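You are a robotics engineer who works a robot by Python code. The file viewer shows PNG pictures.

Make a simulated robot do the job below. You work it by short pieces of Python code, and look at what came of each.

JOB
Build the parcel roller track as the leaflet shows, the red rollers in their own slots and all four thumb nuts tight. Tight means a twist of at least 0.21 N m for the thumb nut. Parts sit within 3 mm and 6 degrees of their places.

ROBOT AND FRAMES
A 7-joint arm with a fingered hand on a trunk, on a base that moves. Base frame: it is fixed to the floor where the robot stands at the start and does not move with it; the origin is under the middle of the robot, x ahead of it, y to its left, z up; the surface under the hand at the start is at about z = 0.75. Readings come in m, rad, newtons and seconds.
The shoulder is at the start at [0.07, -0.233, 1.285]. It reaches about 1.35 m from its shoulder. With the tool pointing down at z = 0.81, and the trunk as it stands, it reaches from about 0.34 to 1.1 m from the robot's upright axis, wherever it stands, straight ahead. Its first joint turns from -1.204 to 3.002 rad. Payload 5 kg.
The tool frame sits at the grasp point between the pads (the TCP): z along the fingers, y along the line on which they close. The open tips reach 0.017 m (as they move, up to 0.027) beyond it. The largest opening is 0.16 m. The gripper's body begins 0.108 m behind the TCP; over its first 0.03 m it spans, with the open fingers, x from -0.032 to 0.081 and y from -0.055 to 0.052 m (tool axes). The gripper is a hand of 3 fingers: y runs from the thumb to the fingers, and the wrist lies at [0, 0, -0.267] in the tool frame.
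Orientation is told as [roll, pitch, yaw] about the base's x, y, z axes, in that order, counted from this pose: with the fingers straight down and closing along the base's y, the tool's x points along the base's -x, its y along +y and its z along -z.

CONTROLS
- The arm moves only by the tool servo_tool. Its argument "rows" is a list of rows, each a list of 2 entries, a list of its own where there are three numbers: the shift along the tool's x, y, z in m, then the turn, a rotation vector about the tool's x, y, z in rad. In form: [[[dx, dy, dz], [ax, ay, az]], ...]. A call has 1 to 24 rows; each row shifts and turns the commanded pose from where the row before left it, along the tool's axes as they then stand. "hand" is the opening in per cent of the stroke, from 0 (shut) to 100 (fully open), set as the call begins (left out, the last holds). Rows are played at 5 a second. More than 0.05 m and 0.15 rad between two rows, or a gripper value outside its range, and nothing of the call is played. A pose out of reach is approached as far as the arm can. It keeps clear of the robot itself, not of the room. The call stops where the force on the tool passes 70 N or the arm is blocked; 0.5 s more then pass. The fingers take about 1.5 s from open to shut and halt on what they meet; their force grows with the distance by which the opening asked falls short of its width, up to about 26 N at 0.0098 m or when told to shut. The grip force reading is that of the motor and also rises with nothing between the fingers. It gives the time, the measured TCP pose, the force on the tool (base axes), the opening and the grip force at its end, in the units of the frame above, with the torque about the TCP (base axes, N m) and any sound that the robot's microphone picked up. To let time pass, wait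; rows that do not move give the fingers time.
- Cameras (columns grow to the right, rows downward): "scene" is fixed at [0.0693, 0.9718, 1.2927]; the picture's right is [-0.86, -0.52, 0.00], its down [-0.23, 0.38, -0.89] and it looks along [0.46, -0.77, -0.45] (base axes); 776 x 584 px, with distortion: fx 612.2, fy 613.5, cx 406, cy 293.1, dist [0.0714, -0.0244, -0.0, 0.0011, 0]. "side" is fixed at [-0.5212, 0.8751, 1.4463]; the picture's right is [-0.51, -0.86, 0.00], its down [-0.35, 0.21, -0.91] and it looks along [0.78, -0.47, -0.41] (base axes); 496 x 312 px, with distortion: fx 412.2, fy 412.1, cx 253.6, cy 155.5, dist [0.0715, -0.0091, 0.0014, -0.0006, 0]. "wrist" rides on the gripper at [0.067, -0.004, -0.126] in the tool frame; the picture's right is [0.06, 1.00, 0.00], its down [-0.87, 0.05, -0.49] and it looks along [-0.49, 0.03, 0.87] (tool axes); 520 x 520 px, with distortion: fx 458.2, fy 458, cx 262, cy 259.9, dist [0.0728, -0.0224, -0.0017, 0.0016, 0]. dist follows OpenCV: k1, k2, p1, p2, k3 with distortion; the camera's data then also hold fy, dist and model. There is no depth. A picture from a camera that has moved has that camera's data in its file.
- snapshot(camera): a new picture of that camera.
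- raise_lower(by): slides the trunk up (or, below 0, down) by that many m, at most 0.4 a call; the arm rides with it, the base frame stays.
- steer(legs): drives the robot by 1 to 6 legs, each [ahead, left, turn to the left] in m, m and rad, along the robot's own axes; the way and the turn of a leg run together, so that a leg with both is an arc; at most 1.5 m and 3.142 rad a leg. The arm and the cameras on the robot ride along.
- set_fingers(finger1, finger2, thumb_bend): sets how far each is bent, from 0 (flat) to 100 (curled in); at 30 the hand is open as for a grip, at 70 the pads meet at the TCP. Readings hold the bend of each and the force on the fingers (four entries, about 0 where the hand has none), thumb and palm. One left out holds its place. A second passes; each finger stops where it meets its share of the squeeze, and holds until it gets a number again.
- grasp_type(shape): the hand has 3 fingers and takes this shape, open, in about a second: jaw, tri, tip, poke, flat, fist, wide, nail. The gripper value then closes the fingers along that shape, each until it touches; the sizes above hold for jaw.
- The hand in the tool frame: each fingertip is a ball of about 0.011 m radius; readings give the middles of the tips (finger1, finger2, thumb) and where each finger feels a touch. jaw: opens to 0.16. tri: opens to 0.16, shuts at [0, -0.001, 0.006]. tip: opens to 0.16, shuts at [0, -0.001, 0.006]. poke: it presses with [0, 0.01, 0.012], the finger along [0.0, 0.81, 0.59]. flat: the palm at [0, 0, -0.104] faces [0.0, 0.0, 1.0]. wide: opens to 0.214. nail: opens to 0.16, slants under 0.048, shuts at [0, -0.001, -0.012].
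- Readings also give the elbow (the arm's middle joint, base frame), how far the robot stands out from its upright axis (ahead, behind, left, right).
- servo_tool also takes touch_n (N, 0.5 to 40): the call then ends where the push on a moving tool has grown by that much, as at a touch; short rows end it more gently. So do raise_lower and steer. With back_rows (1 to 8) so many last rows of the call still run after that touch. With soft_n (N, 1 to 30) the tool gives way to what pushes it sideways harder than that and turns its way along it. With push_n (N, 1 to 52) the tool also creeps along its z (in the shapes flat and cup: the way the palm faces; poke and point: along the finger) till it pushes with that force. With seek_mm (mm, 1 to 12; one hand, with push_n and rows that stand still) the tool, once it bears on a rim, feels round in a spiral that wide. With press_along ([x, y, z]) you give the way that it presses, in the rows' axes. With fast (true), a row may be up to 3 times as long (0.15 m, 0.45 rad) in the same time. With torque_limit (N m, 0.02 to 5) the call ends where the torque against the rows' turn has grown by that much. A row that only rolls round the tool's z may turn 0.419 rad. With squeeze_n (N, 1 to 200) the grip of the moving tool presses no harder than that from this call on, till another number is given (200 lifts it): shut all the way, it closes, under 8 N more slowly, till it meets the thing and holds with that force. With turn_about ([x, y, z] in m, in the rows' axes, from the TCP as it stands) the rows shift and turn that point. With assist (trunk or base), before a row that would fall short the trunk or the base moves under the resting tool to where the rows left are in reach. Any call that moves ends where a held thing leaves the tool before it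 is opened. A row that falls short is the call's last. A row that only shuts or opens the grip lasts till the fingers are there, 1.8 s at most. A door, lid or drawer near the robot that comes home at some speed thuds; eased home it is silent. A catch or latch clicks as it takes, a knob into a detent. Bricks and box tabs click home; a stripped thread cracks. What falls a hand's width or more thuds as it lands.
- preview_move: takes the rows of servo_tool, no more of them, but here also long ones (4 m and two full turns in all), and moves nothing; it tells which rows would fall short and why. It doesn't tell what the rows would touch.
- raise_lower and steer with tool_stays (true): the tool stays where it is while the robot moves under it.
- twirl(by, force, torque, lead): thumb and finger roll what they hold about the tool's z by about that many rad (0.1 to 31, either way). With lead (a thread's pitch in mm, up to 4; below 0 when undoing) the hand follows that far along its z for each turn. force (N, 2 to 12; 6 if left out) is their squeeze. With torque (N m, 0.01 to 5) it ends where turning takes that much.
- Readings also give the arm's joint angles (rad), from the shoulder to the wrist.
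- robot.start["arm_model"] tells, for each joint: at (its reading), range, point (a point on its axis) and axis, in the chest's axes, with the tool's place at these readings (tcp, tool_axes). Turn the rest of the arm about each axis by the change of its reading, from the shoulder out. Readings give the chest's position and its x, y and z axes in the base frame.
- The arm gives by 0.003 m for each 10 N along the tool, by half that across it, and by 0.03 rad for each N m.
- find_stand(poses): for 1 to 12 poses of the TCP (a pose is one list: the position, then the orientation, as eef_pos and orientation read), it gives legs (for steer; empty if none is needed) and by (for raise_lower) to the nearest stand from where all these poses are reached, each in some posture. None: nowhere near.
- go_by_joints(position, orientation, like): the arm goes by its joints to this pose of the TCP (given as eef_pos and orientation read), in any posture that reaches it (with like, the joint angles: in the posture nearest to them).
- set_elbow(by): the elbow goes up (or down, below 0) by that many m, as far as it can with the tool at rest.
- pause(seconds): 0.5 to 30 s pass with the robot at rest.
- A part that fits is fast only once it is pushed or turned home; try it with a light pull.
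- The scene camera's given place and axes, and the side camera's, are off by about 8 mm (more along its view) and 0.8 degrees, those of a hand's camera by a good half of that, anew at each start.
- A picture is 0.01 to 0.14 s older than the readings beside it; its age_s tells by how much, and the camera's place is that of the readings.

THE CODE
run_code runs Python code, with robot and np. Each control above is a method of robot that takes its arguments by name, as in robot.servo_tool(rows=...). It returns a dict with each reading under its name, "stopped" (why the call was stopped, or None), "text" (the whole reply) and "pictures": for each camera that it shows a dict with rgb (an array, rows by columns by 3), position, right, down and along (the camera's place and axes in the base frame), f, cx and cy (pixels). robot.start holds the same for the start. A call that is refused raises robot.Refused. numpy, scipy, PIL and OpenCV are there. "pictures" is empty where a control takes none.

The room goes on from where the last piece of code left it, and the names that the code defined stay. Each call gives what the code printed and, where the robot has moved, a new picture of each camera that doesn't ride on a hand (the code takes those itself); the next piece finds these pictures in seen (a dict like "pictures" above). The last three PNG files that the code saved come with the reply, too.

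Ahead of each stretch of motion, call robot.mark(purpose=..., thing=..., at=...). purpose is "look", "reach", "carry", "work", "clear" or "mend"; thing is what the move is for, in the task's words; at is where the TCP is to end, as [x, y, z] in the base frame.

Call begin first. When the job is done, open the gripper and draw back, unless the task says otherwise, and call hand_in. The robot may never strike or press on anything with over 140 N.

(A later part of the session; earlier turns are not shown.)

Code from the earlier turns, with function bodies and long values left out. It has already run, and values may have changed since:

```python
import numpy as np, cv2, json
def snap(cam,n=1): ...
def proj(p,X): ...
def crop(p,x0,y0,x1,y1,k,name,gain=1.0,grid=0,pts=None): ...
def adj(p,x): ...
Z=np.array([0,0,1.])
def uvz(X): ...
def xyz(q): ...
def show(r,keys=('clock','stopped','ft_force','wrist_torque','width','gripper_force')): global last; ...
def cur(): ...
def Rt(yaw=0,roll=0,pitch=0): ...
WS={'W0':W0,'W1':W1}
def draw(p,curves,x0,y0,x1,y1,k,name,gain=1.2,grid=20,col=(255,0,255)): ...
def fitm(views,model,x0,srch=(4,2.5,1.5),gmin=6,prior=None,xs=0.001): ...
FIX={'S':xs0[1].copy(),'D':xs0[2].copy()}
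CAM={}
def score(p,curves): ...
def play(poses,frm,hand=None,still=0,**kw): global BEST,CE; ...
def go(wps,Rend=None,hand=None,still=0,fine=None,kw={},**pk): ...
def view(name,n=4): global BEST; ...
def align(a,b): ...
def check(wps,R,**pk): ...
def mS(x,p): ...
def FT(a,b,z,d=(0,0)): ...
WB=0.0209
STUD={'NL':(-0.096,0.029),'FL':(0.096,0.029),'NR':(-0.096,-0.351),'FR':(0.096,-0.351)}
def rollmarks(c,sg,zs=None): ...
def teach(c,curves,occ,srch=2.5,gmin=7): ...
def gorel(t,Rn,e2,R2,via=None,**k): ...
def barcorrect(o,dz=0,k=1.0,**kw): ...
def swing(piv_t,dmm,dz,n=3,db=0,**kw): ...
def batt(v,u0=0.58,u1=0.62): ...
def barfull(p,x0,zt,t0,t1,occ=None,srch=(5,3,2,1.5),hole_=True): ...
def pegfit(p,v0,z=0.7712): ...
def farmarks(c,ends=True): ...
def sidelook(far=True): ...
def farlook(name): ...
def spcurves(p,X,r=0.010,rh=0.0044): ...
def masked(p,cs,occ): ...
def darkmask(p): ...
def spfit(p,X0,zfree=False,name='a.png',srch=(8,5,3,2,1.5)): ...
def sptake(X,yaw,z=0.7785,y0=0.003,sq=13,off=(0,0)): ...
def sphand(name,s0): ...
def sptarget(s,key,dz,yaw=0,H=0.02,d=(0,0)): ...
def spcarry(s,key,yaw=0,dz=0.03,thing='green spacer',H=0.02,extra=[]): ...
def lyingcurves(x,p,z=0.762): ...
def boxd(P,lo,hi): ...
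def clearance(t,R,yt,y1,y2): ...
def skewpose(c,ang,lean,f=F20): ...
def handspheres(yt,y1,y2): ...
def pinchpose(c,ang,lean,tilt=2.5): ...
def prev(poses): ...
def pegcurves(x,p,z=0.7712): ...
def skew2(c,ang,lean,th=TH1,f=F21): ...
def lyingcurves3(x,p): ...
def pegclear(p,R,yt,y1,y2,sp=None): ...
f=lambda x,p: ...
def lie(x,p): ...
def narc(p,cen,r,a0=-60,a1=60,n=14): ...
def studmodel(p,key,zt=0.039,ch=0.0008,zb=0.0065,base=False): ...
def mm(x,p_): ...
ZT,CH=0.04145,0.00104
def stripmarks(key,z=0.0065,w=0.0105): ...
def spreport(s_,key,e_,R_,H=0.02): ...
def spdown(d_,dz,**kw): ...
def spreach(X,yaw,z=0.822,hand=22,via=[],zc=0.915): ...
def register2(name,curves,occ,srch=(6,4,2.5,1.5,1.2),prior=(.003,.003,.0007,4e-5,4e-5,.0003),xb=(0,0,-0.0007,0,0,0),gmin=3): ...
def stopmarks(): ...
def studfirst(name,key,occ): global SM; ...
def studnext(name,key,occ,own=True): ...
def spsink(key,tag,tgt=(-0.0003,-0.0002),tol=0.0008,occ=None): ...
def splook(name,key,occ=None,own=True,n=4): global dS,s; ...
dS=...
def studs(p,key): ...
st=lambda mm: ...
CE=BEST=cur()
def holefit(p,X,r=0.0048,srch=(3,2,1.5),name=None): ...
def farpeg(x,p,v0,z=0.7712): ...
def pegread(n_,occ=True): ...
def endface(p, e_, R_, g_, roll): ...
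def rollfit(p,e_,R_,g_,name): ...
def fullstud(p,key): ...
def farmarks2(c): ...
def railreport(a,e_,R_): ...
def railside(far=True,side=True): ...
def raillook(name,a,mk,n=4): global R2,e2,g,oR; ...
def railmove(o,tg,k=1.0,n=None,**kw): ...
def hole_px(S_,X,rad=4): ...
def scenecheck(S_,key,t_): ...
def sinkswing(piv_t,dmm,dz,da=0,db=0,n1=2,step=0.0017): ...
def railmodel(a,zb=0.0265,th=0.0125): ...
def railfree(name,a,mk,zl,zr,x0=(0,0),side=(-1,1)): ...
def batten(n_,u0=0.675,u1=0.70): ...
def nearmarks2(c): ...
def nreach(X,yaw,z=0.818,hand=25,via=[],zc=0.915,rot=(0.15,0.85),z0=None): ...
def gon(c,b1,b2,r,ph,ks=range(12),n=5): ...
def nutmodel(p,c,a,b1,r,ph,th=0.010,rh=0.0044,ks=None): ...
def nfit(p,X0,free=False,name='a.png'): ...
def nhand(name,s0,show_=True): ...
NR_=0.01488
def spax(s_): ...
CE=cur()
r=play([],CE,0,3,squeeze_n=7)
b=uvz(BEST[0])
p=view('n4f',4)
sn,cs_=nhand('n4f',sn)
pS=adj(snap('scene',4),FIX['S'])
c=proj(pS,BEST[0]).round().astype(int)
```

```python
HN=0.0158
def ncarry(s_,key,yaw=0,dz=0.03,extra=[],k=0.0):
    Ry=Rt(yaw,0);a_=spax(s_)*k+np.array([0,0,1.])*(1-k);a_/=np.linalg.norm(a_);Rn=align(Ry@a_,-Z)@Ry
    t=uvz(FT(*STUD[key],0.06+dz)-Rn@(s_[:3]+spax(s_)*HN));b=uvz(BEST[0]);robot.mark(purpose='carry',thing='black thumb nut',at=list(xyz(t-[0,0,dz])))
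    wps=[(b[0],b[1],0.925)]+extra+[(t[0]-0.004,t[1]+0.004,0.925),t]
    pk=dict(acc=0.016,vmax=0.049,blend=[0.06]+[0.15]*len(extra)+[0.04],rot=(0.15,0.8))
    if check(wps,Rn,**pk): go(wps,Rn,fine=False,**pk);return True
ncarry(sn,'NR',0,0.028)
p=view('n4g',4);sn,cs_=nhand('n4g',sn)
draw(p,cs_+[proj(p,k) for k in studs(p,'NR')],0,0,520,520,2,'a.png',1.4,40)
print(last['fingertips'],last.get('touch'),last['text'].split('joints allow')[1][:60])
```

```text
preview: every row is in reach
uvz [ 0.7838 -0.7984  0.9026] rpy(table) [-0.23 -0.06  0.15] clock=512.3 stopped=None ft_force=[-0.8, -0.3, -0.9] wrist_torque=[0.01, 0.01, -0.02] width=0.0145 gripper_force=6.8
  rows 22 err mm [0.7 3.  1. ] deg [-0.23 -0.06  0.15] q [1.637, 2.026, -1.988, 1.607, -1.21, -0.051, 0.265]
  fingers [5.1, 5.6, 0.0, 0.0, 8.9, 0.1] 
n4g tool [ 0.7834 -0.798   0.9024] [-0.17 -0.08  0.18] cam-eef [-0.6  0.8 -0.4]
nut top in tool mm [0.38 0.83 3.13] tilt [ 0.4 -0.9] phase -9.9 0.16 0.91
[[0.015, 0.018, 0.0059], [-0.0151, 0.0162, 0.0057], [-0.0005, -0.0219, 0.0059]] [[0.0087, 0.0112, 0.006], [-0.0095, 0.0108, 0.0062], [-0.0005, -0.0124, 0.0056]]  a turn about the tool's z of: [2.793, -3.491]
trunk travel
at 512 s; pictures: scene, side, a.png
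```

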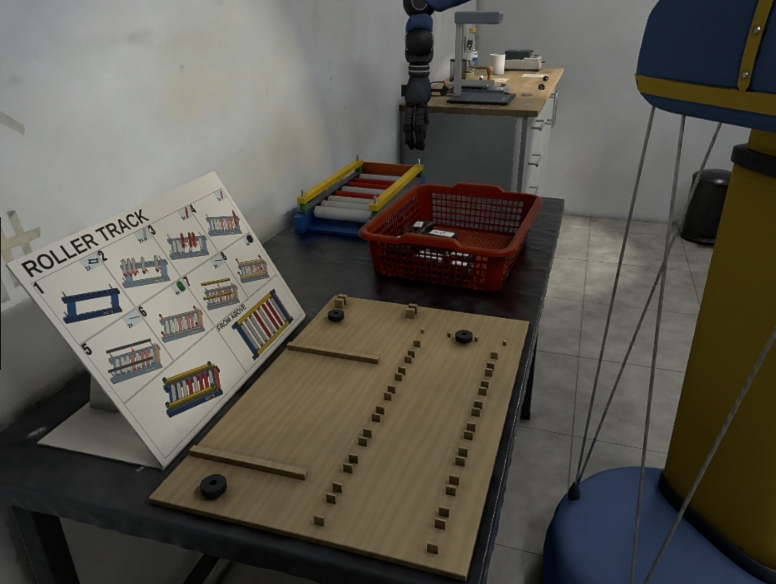

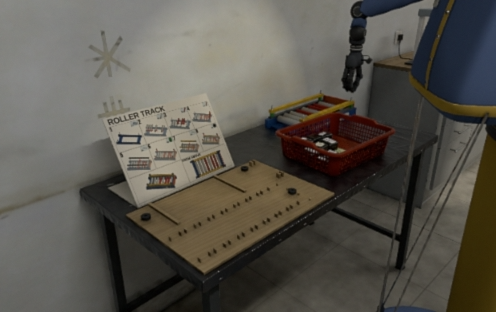

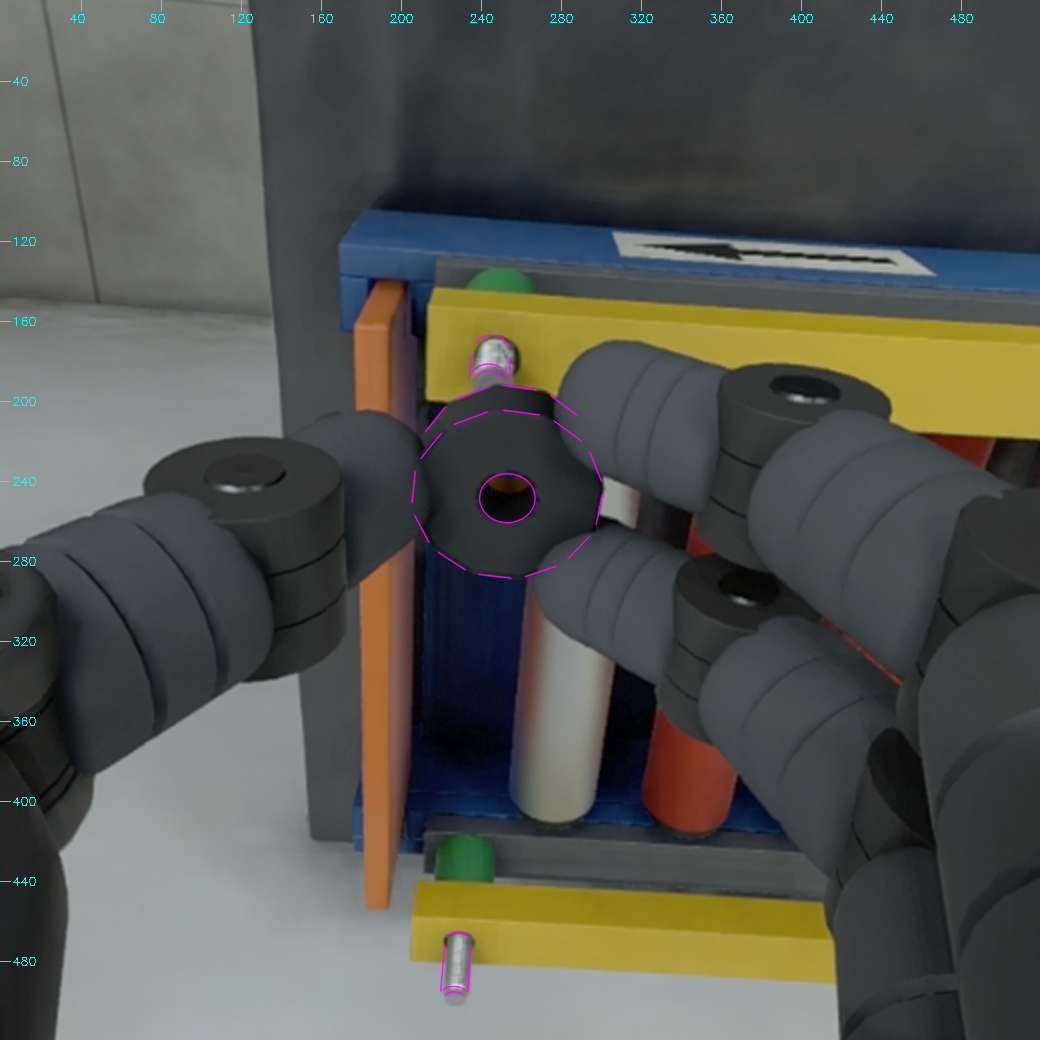

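```python
HMN=np.zeros((520,520),np.uint8)
for pl in ([(0,262),(25,260),(68,238),(98,214),(143,212),(163,201),(200,202),(217,230),(212,272),(177,297),(172,337),(127,344),(102,367),(50,392),(47,412),(37,442),(32,520),(0,520)],
           [(275,200),(283,173),(310,166),(360,180),(400,177),(447,193),(452,213),(500,240),(520,241),(520,520),(410,520),(408,442),(368,402),(346,372),(323,347),(273,317),(263,290)]):
    cv2.fillPoly(HMN,[np.array(pl,np.int32)],1)
def nocc(cs_):
    m=HMN.copy();h=cv2.convexHull(np.concatenate(cs_).astype(np.float32)).round().astype(np.int32);n_=np.zeros_like(m);cv2.fillPoly(n_,[h],1)
    return (m|cv2.dilate(n_,np.ones((7,7),np.uint8)))>0
def railmarks(w=0.0,zb=0.027,zt=0.0405):
    o=[]
    for a in(-0.096,0.096):
        for s_,z_ in((1,zt),(-1,zt),(-1,zb)):
            for b0 in np.arange(-0.36,0.03,0.04):o.append(np.linspace(FT(a+s_*WB/2,b0,z_),FT(a+s_*WB/2,b0+0.036,z_),20))
        for be in(0.0445,-0.3665):o.append(np.linspace(FT(a-WB/2+0.003,be,zt),FT(a+WB/2-0.003,be,zt),12))
    return o
def nfirst(name,key):
    global SM,sn,dS
    sn,cs_=nhand(name,sn);occ=nocc(cs_)
    c_,e_,R_,pts=register2(name,studs(CAM[name],key),occ)
    SM=teach(c_,railmarks()+rollmarks(c_,-1)+rollmarks(c_,1)+stopmarks(),occ,srch=4,gmin=6);print('  marks',len(SM))
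    dS=spreport(sn,key,e_,R_,HN)
    draw(c_,[proj(c_,k) for k in studmodel(c_,key,ZT,CH)]+cs_,190,140,320,300,7,'a.png',1.5,10)
    draw(c_,[proj(c_,k) for k in SM+studs(c_,key)],0,0,520,520,2,'b.png',1.3)
print(WB,STUD)
nfirst('n4g','NR')
```

```text
0.0209 {'NL': (-0.096, 0.029), 'FL': (0.096, 0.029), 'NR': (-0.096, -0.351), 'FR': (0.096, -0.351)}
nut top in tool mm [0.38 0.83 3.13] tilt [ 0.4 -0.9] phase -9.9 0.14 0.91
register: shift mm [-0.53 -0.78 -0.28] rot deg [-0.001 -0.001  0.034] res 0.22 n 123
  marks 29
  bottom rel. stud tip mm [ 0.2   3.22 28.69] tilt deg [-0.3 -1.1]
at 512 s; pictures: a.png, b.png
```

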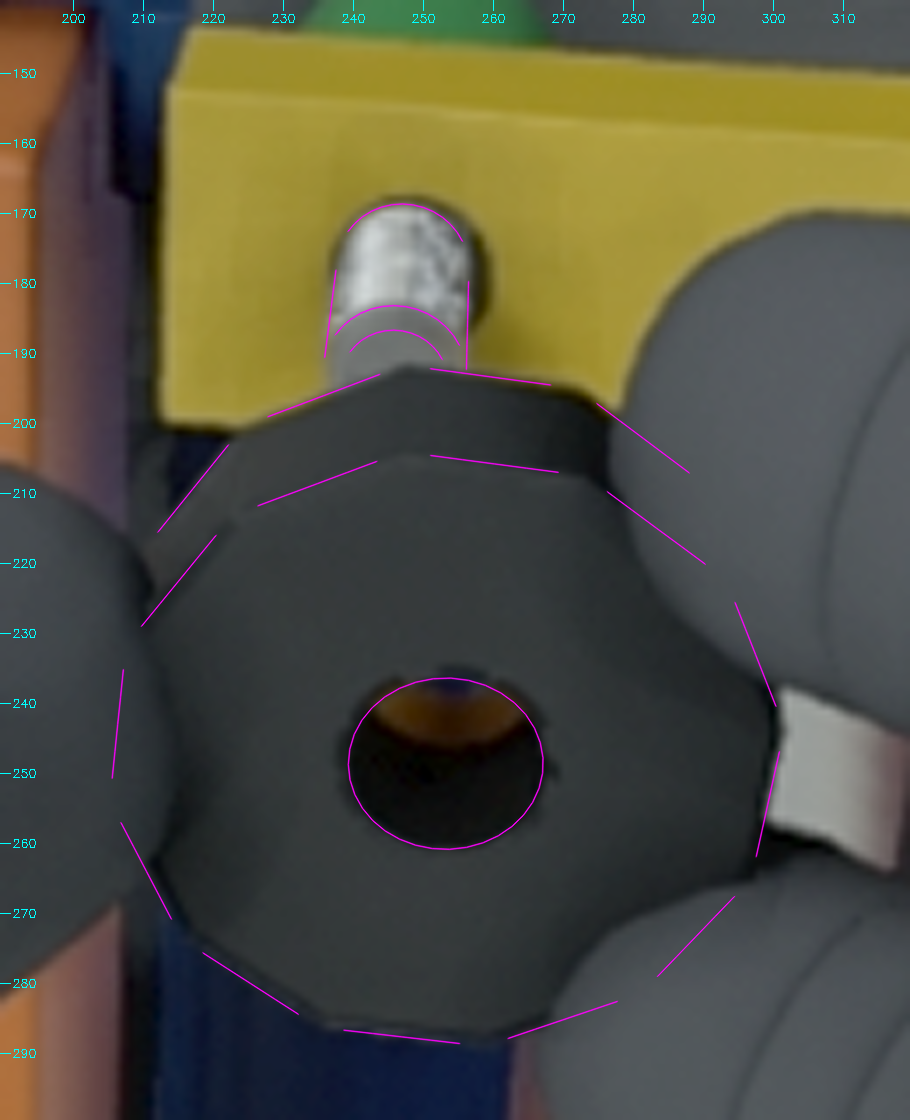

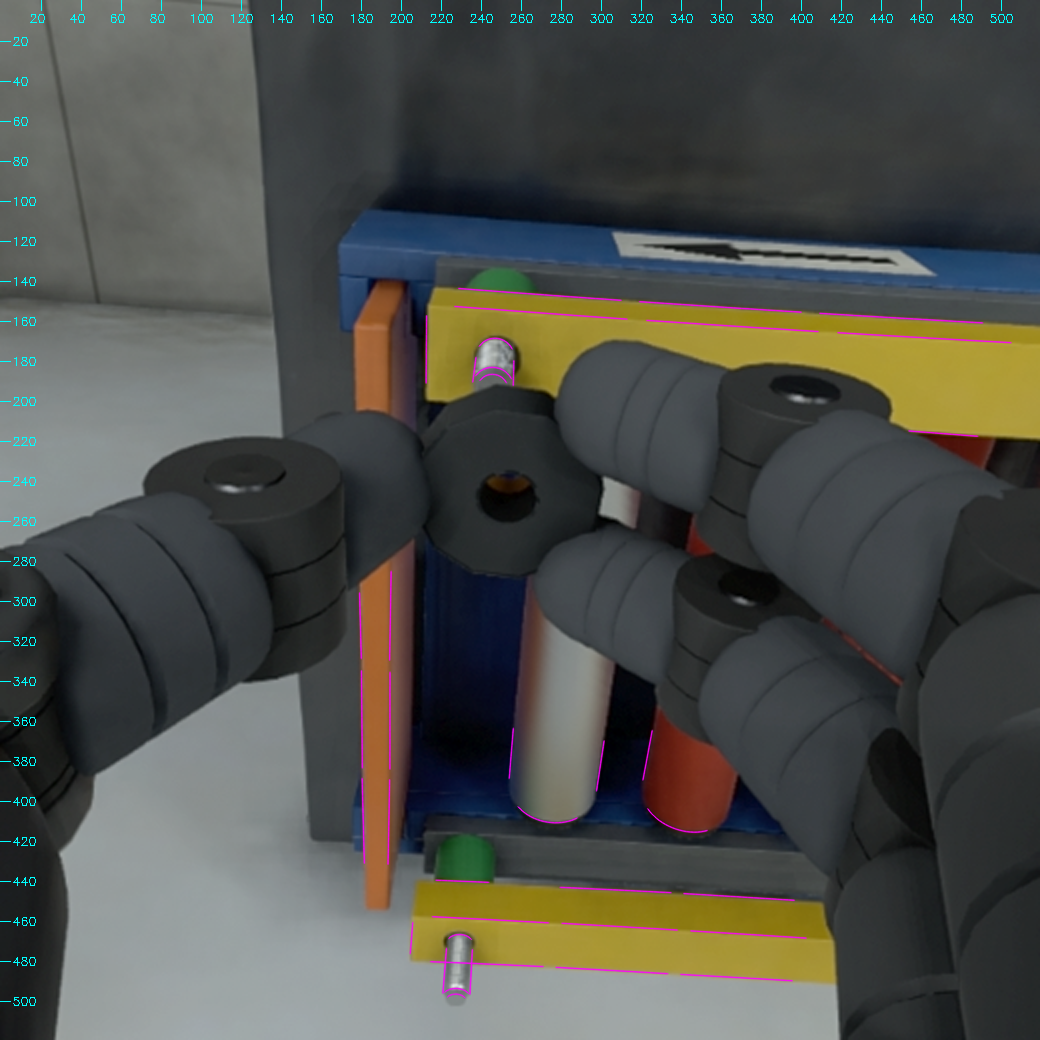

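```python
def nlook(name,key,n=4,own=True):
    global sn,dS
    p_=view(name,n);sn,cs_=nhand(name,sn);occ=nocc(cs_)
    c_,e_,R_,pts=studnext(name,key,occ,own);dS=spreport(sn,key,e_,R_,HN)
    print('  tool axis at tip height rel. stud mm',np.round(uvz(e_+R_[:,2]*0.01-FT(*STUD[key],0.06))*1000,2))
    draw(c_,[proj(c_,k) for k in studmodel(c_,key,ZT,CH)]+cs_,190,160,320,300,7,'a.png',1.7,10)
    draw(c_,[[k] for k in pts],0,0,520,520,2,'b.png',1.3)
spdown(dS,0.002);nlook('n4h','NR')
```

```text
uvz [ 0.7825 -0.8037  0.8747] rpy(table) [-0.23 -0.06  0.15] clock=513.5 stopped=None ft_force=[-0.7, -0.1, -0.4] wrist_torque=[0.0, 0.0, 0.04] width=0.0145 gripper_force=7.2
  rows 4 err mm [-0.7 -2.4 -1. ] deg [-0.06  0.02 -0.03] q [1.634, 2.009, -2.044, 1.581, -1.15, -0.04, 0.258]
  fingers [5.0, 5.6, 0.0, 0.0, 8.8, 0.0] 
n4h tool [ 0.7823 -0.8029  0.875 ] [-0.16 -0.06  0.16] cam-eef [-0.5  1.4  0.6]
nut top in tool mm [0.42 0.83 3.  ] tilt [ 0.4 -0.2] phase -10.5 0.17 0.91
register: shift mm [ 0.28 -0.92 -0.67] rot deg [0.    0.    0.037] res 0.11 n 354
  bottom rel. stud tip mm [-0.25 -1.65  1.01] tilt deg [-0.4 -0.4]
  tool axis at tip height rel. stud mm [ 0.29 -2.39  9.81]
at 514 s; pictures: scene, side, a.png, b.png
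```

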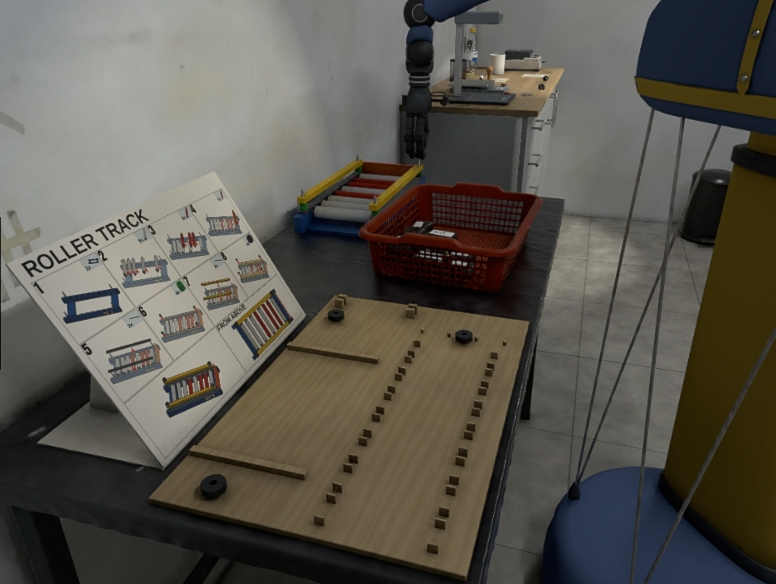

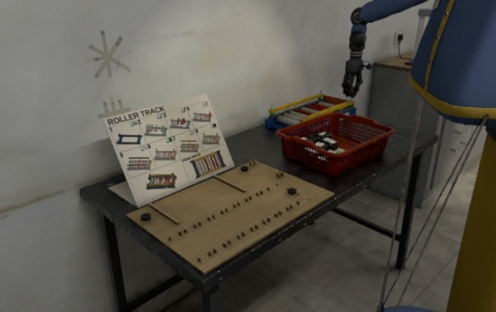

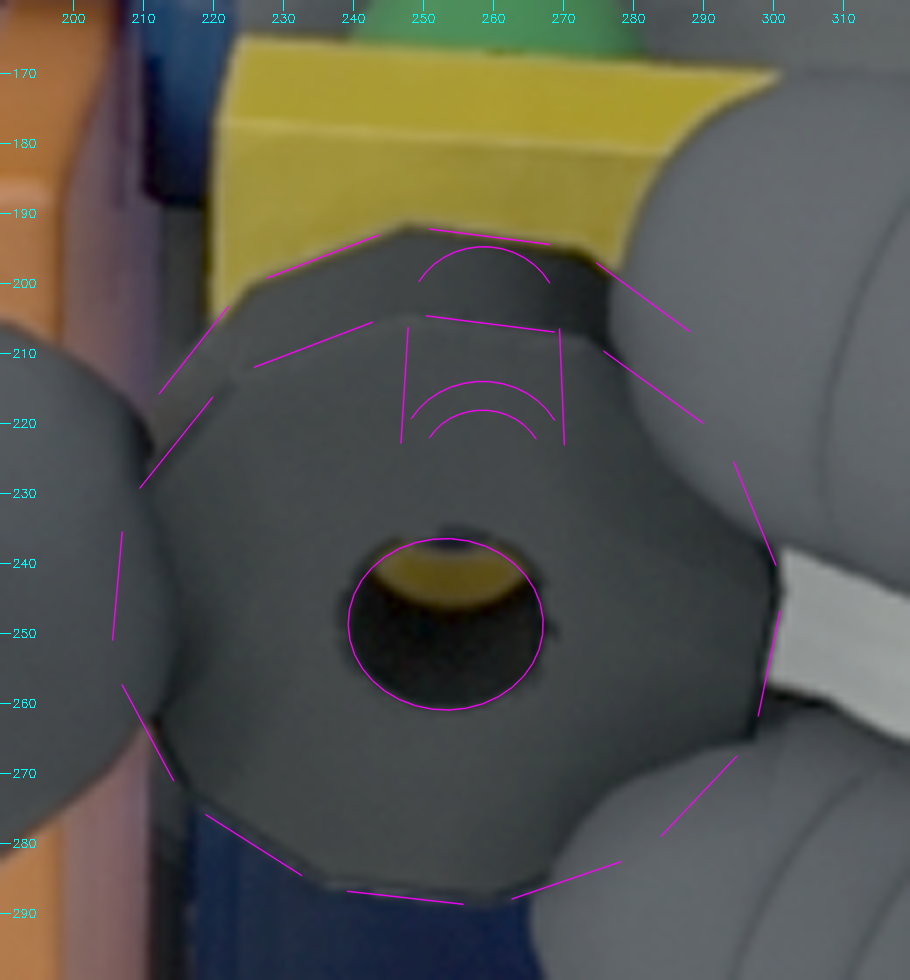

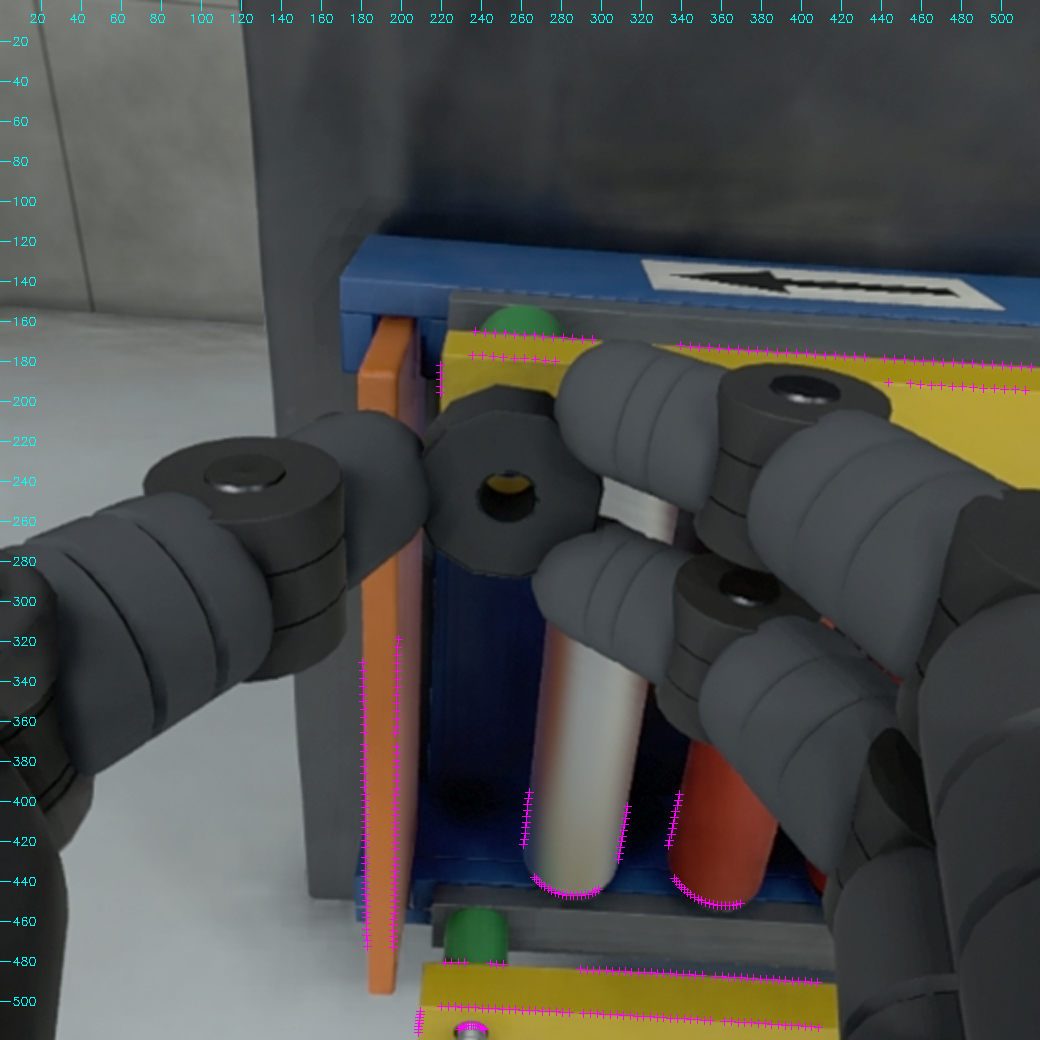

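```python
spdown(np.r_[(dS[:2]-[0.0002,0.0])*0.9,dS[2]],0.001);nlook('n4i','NR')
```

```text
uvz [ 0.7822 -0.801   0.8755] rpy(table) [-0.23 -0.06  0.27] clock=514.0 stopped=None ft_force=[0.4, 0.4, -0.2] wrist_torque=[0.02, 0.01, 0.02] width=0.0145 gripper_force=6.6
  rows 1 err mm [-0.5  0.5  0.5] deg [-0.07  0.    0.1 ] q [1.634, 2.009, -2.044, 1.585, -1.152, -0.042, 0.262]
  fingers [5.1, 5.7, 0.0, 0.0, 8.9, 0.0] 
n4i tool [ 0.783  -0.8015  0.8755] [-0.23 -0.1   0.23] cam-eef [ 1.7 -1.   0.1]
nut top in tool mm [0.44 0.84 2.93] tilt [0.3 0.6] phase -10.8 0.17 0.92
register: shift mm [-0.47  0.22 -0.8 ] rot deg [ 0.002  0.001 -0.015] res 0.12 n 363
  bottom rel. stud tip mm [-0.22  1.16  1.49] tilt deg [-0.2  0.4]
  tool axis at tip height rel. stud mm [ 0.3   0.18 10.23]
at 514 s; pictures: scene, side, a.png, b.png
```

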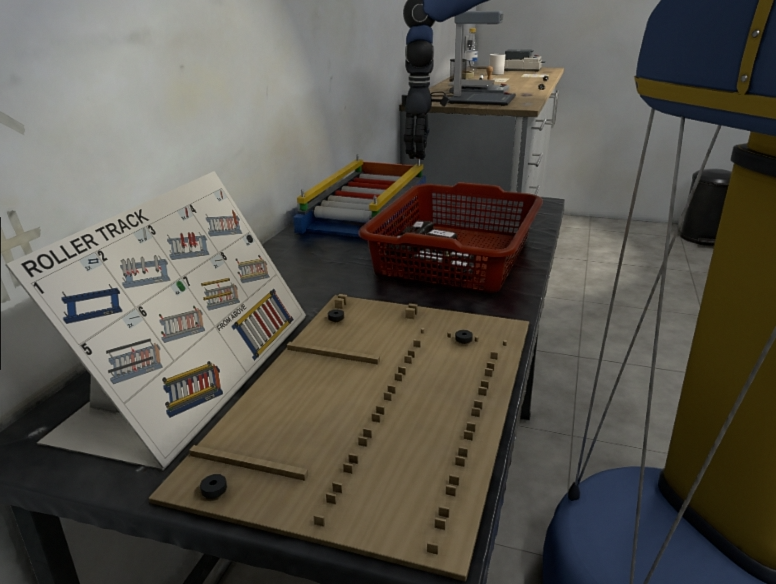

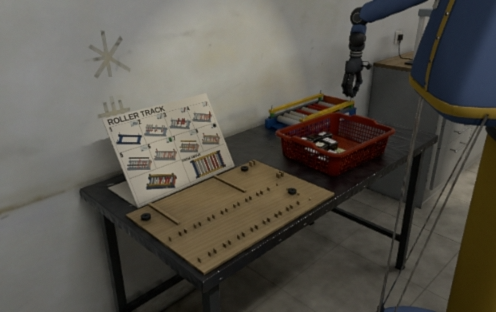

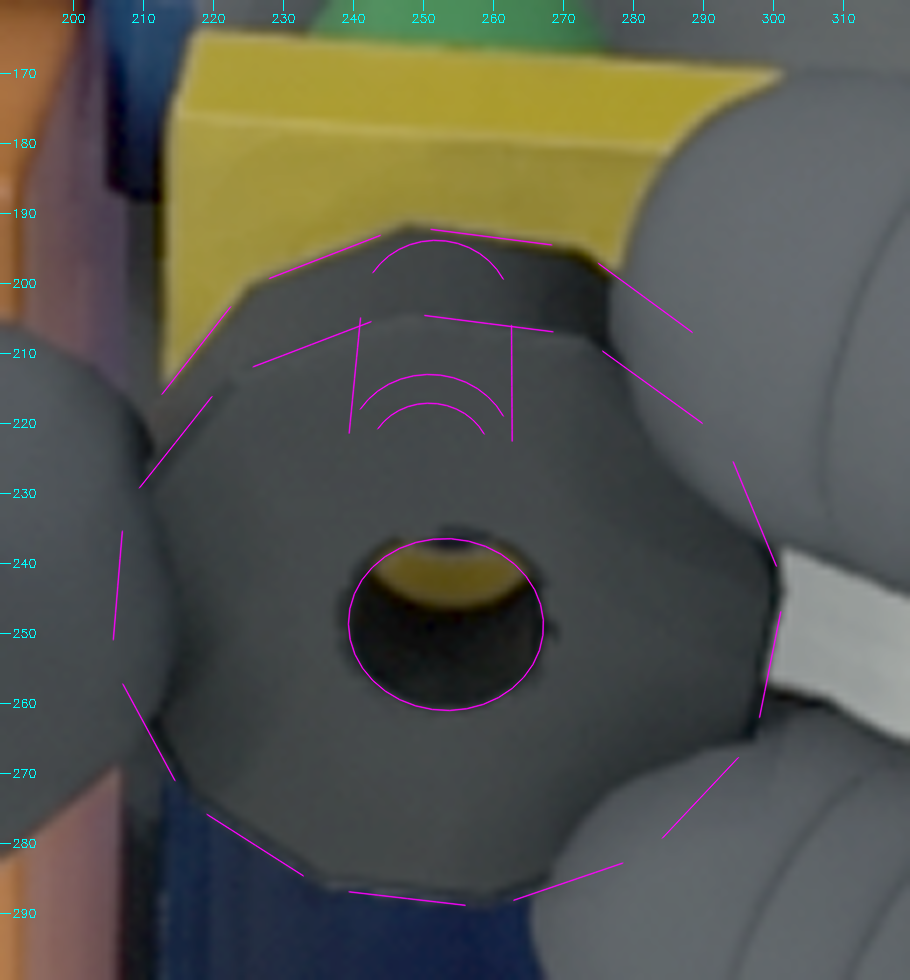

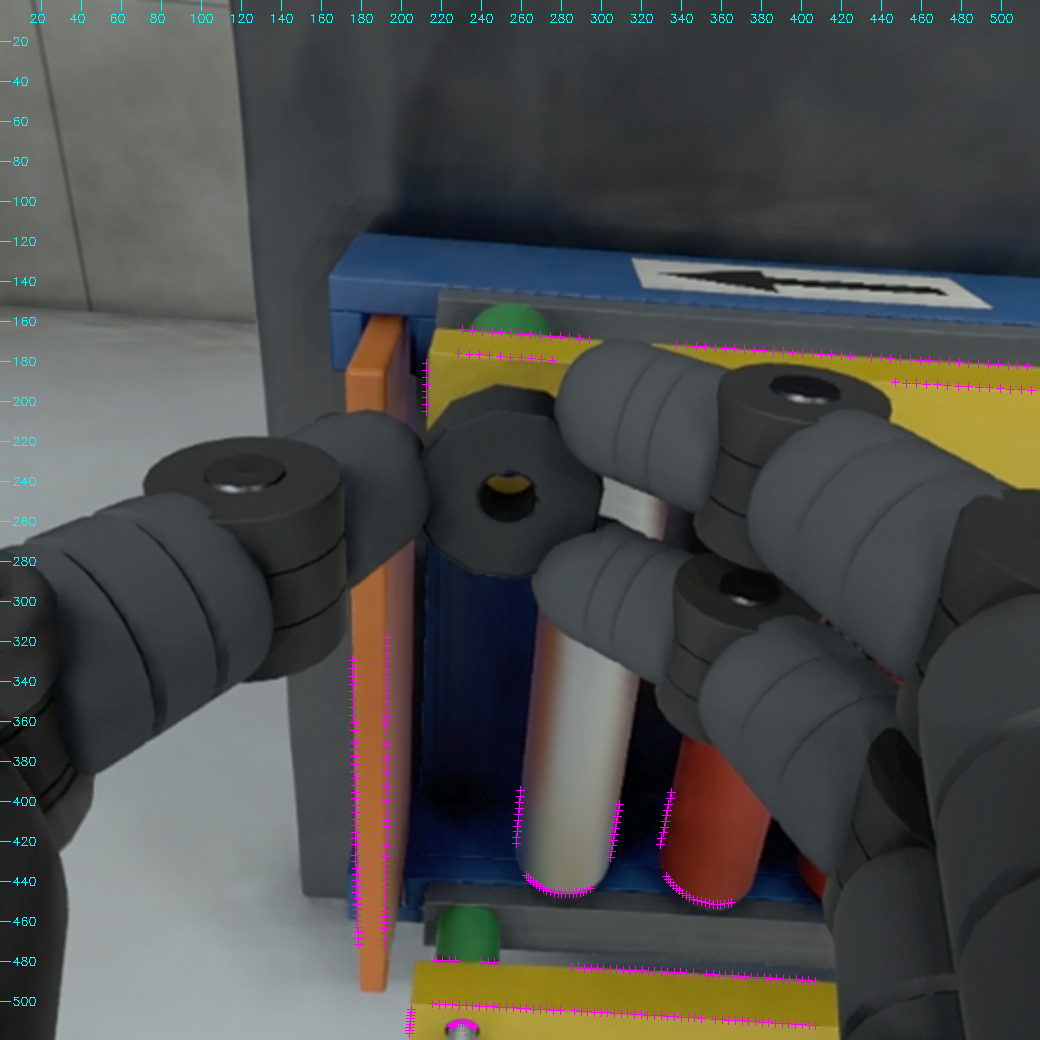

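```python
b=BEST[0].copy();Rb=BEST[1]
ps=[(b+xyz([0.0002,-0.0008,0])*min(1,(i+1)/1.5)+xyz([0,0,-0.001*(i+1)]),Rb) for i in range(8)]
r=play(ps,BEST,None,0,touch_n=2.0);print(r['text'].split('\n')[0:3],r.get('touch'),r['fingertips'])
nlook('n4j','NR')
```

```text
uvz [ 0.7848 -0.8034  0.8685] rpy(table) [-0.23 -0.06  0.15] clock=516.0 stopped=None ft_force=[-1.8, 0.0, 0.1] wrist_torque=[-0.05, 0.02, 0.0] width=0.0146 gripper_force=6.9
  rows 8 err mm [ 1.5 -1.1  1. ] deg [ 0.    0.04 -0.08] q [1.634, 2.0, -2.061, 1.574, -1.134, -0.037, 0.26]
  fingers [6.0, 5.4, 0.0, 0.1, 8.9, 0.1] 
['clock: 516.0', 'eef_pos: [0.9599, -0.583, 0.8685]', 'orientation: [-0.004, -0.001, 0.254]'] [[0.0094, 0.0121, 0.0061], [-0.0101, 0.0115, 0.0061], [-0.0006, -0.0131, 0.0064]] [[0.015, 0.018, 0.0059], [-0.0151, 0.0162, 0.0057], [-0.0005, -0.0219, 0.0059]]
n4j tool [ 0.7842 -0.8026  0.8686] [-0.15 -0.08  0.16] cam-eef [-1.   1.5  0.1]
nut top in tool mm [0.46 0.87 2.93] tilt [1.4 0. ] phase -9.9 0.2 0.92
register: shift mm [-0.72 -0.31 -1.15] rot deg [0.003 0.004 0.077] res 0.14 n 280
  bottom rel. stud tip mm [ 0.44 -0.65 -5.82] tilt deg [-1.3 -0.1]
  tool axis at tip height rel. stud mm [ 1.27 -1.49  2.91]
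at 516 s; pictures: scene, side, a.png, b.png
```

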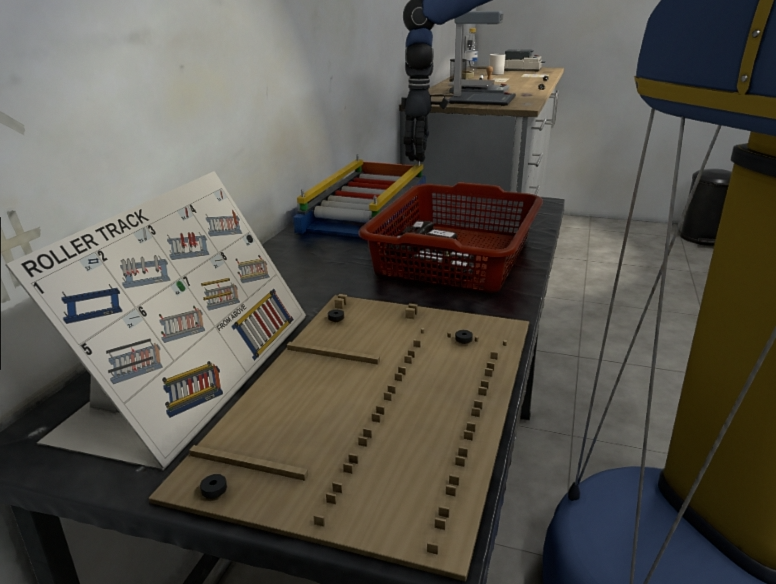

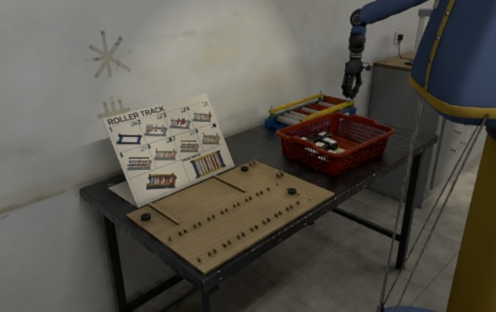

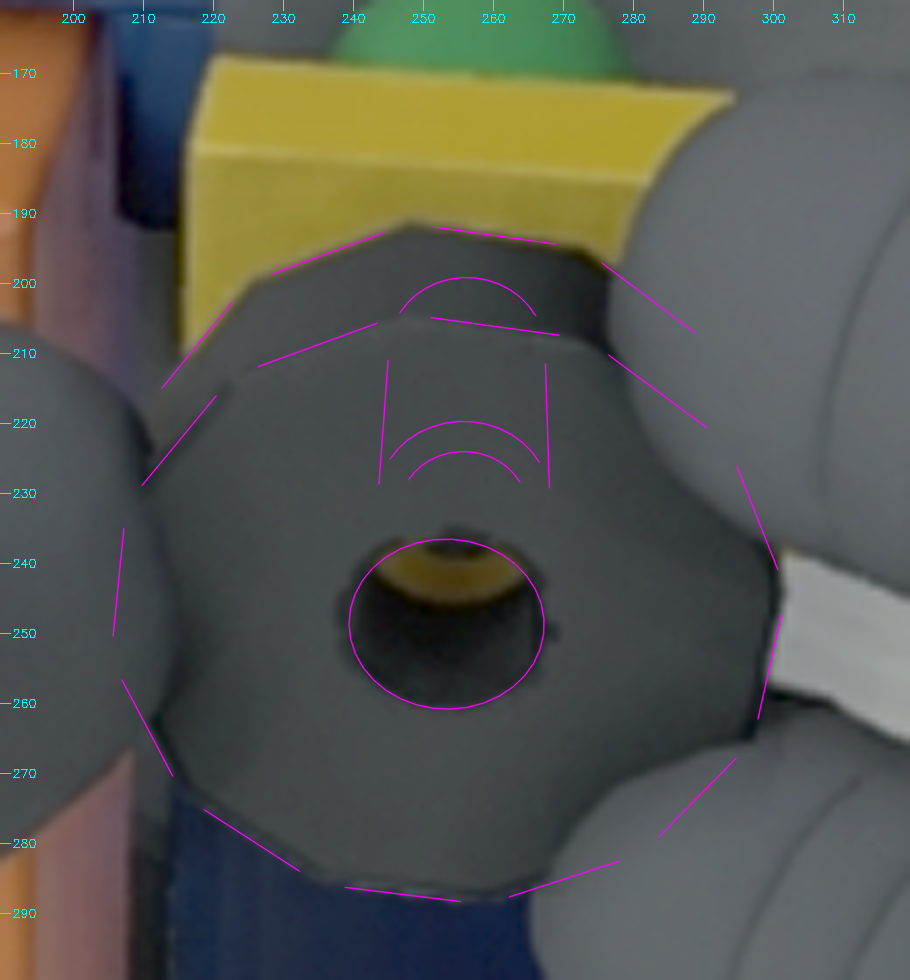

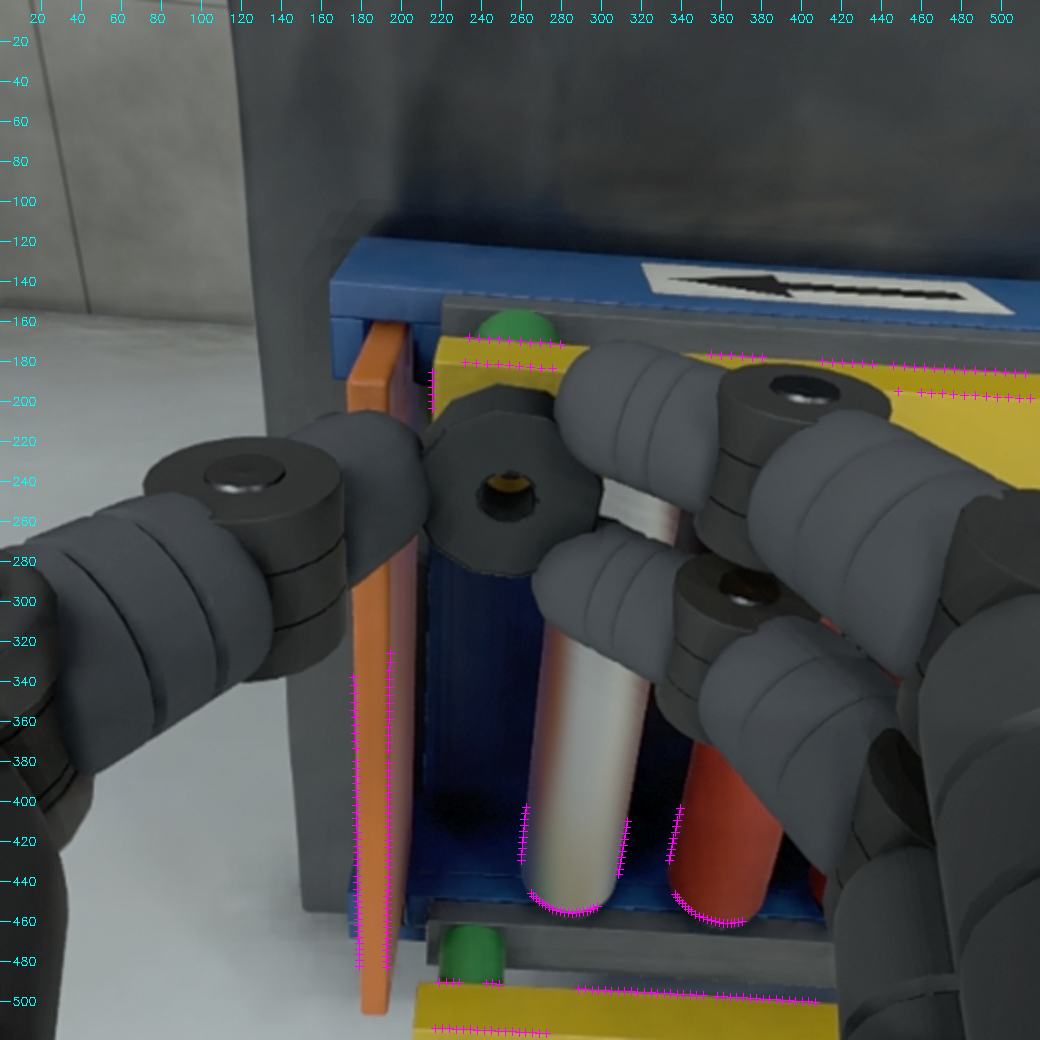

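```python
b=BEST[0].copy();Rb=BEST[1]
ps=[(b+xyz([-0.0008,0.0008,0])*min(1,(i+1)/1.5)+xyz([0,0,-0.001*(i+1)]),Rb) for i in range(8)]
r=play(ps,BEST,None,0,touch_n=2.0);print(r.get('touch'),r['fingertips'])
nlook('n4k','NR')
```

```text
uvz [ 0.7827 -0.8011  0.8641] rpy(table) [-0.23 -0.17  0.15] clock=518.0 stopped=stopped in row 7: the force on the tool changed by as much as was asked; the commanded pose now lies on the row's line, as far along as the tool got ft_force=[0.4, -1.0, -1.0] wrist_torque=[-0.03, 0.04, -0.03] width=0.0145 gripper_force=7.2
  rows 8 err mm [-0.8  0.7  3.5] deg [-0.08 -0.09 -0.  ] q [1.632, 2.0, -2.073, 1.578, -1.121, -0.038, 0.264]
  fingers [5.1, 6.2, 0.0, 0.0, 9.5, 0.0] 
[[0.0096, 0.0117, 0.0069], [-0.0103, 0.0095, 0.0058], [0.0, -0.0132, 0.0062]] [[0.0147, 0.0171, 0.0055], [-0.0151, 0.0162, 0.0057], [-0.0005, -0.0219, 0.0059]]
n4k tool [ 0.782  -0.8017  0.8638] [-0.24 -0.14  0.15] cam-eef [-1.3 -1.2 -0.7]
nut top in tool mm [0.34 0.58 3.07] tilt [-0.5  0.1] phase -10.2 0.15 0.87
register: shift mm [-0.33 -0.08 -1.58] rot deg [0.001 0.005 0.052] res 0.14 n 240
  bottom rel. stud tip mm [ -0.74   0.25 -11.2 ] tilt deg [ 0.7 -0.1]
  tool axis at tip height rel. stud mm [-0.57 -0.33 -2.32]
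at 518 s; pictures: scene, side, a.png, b.png
```

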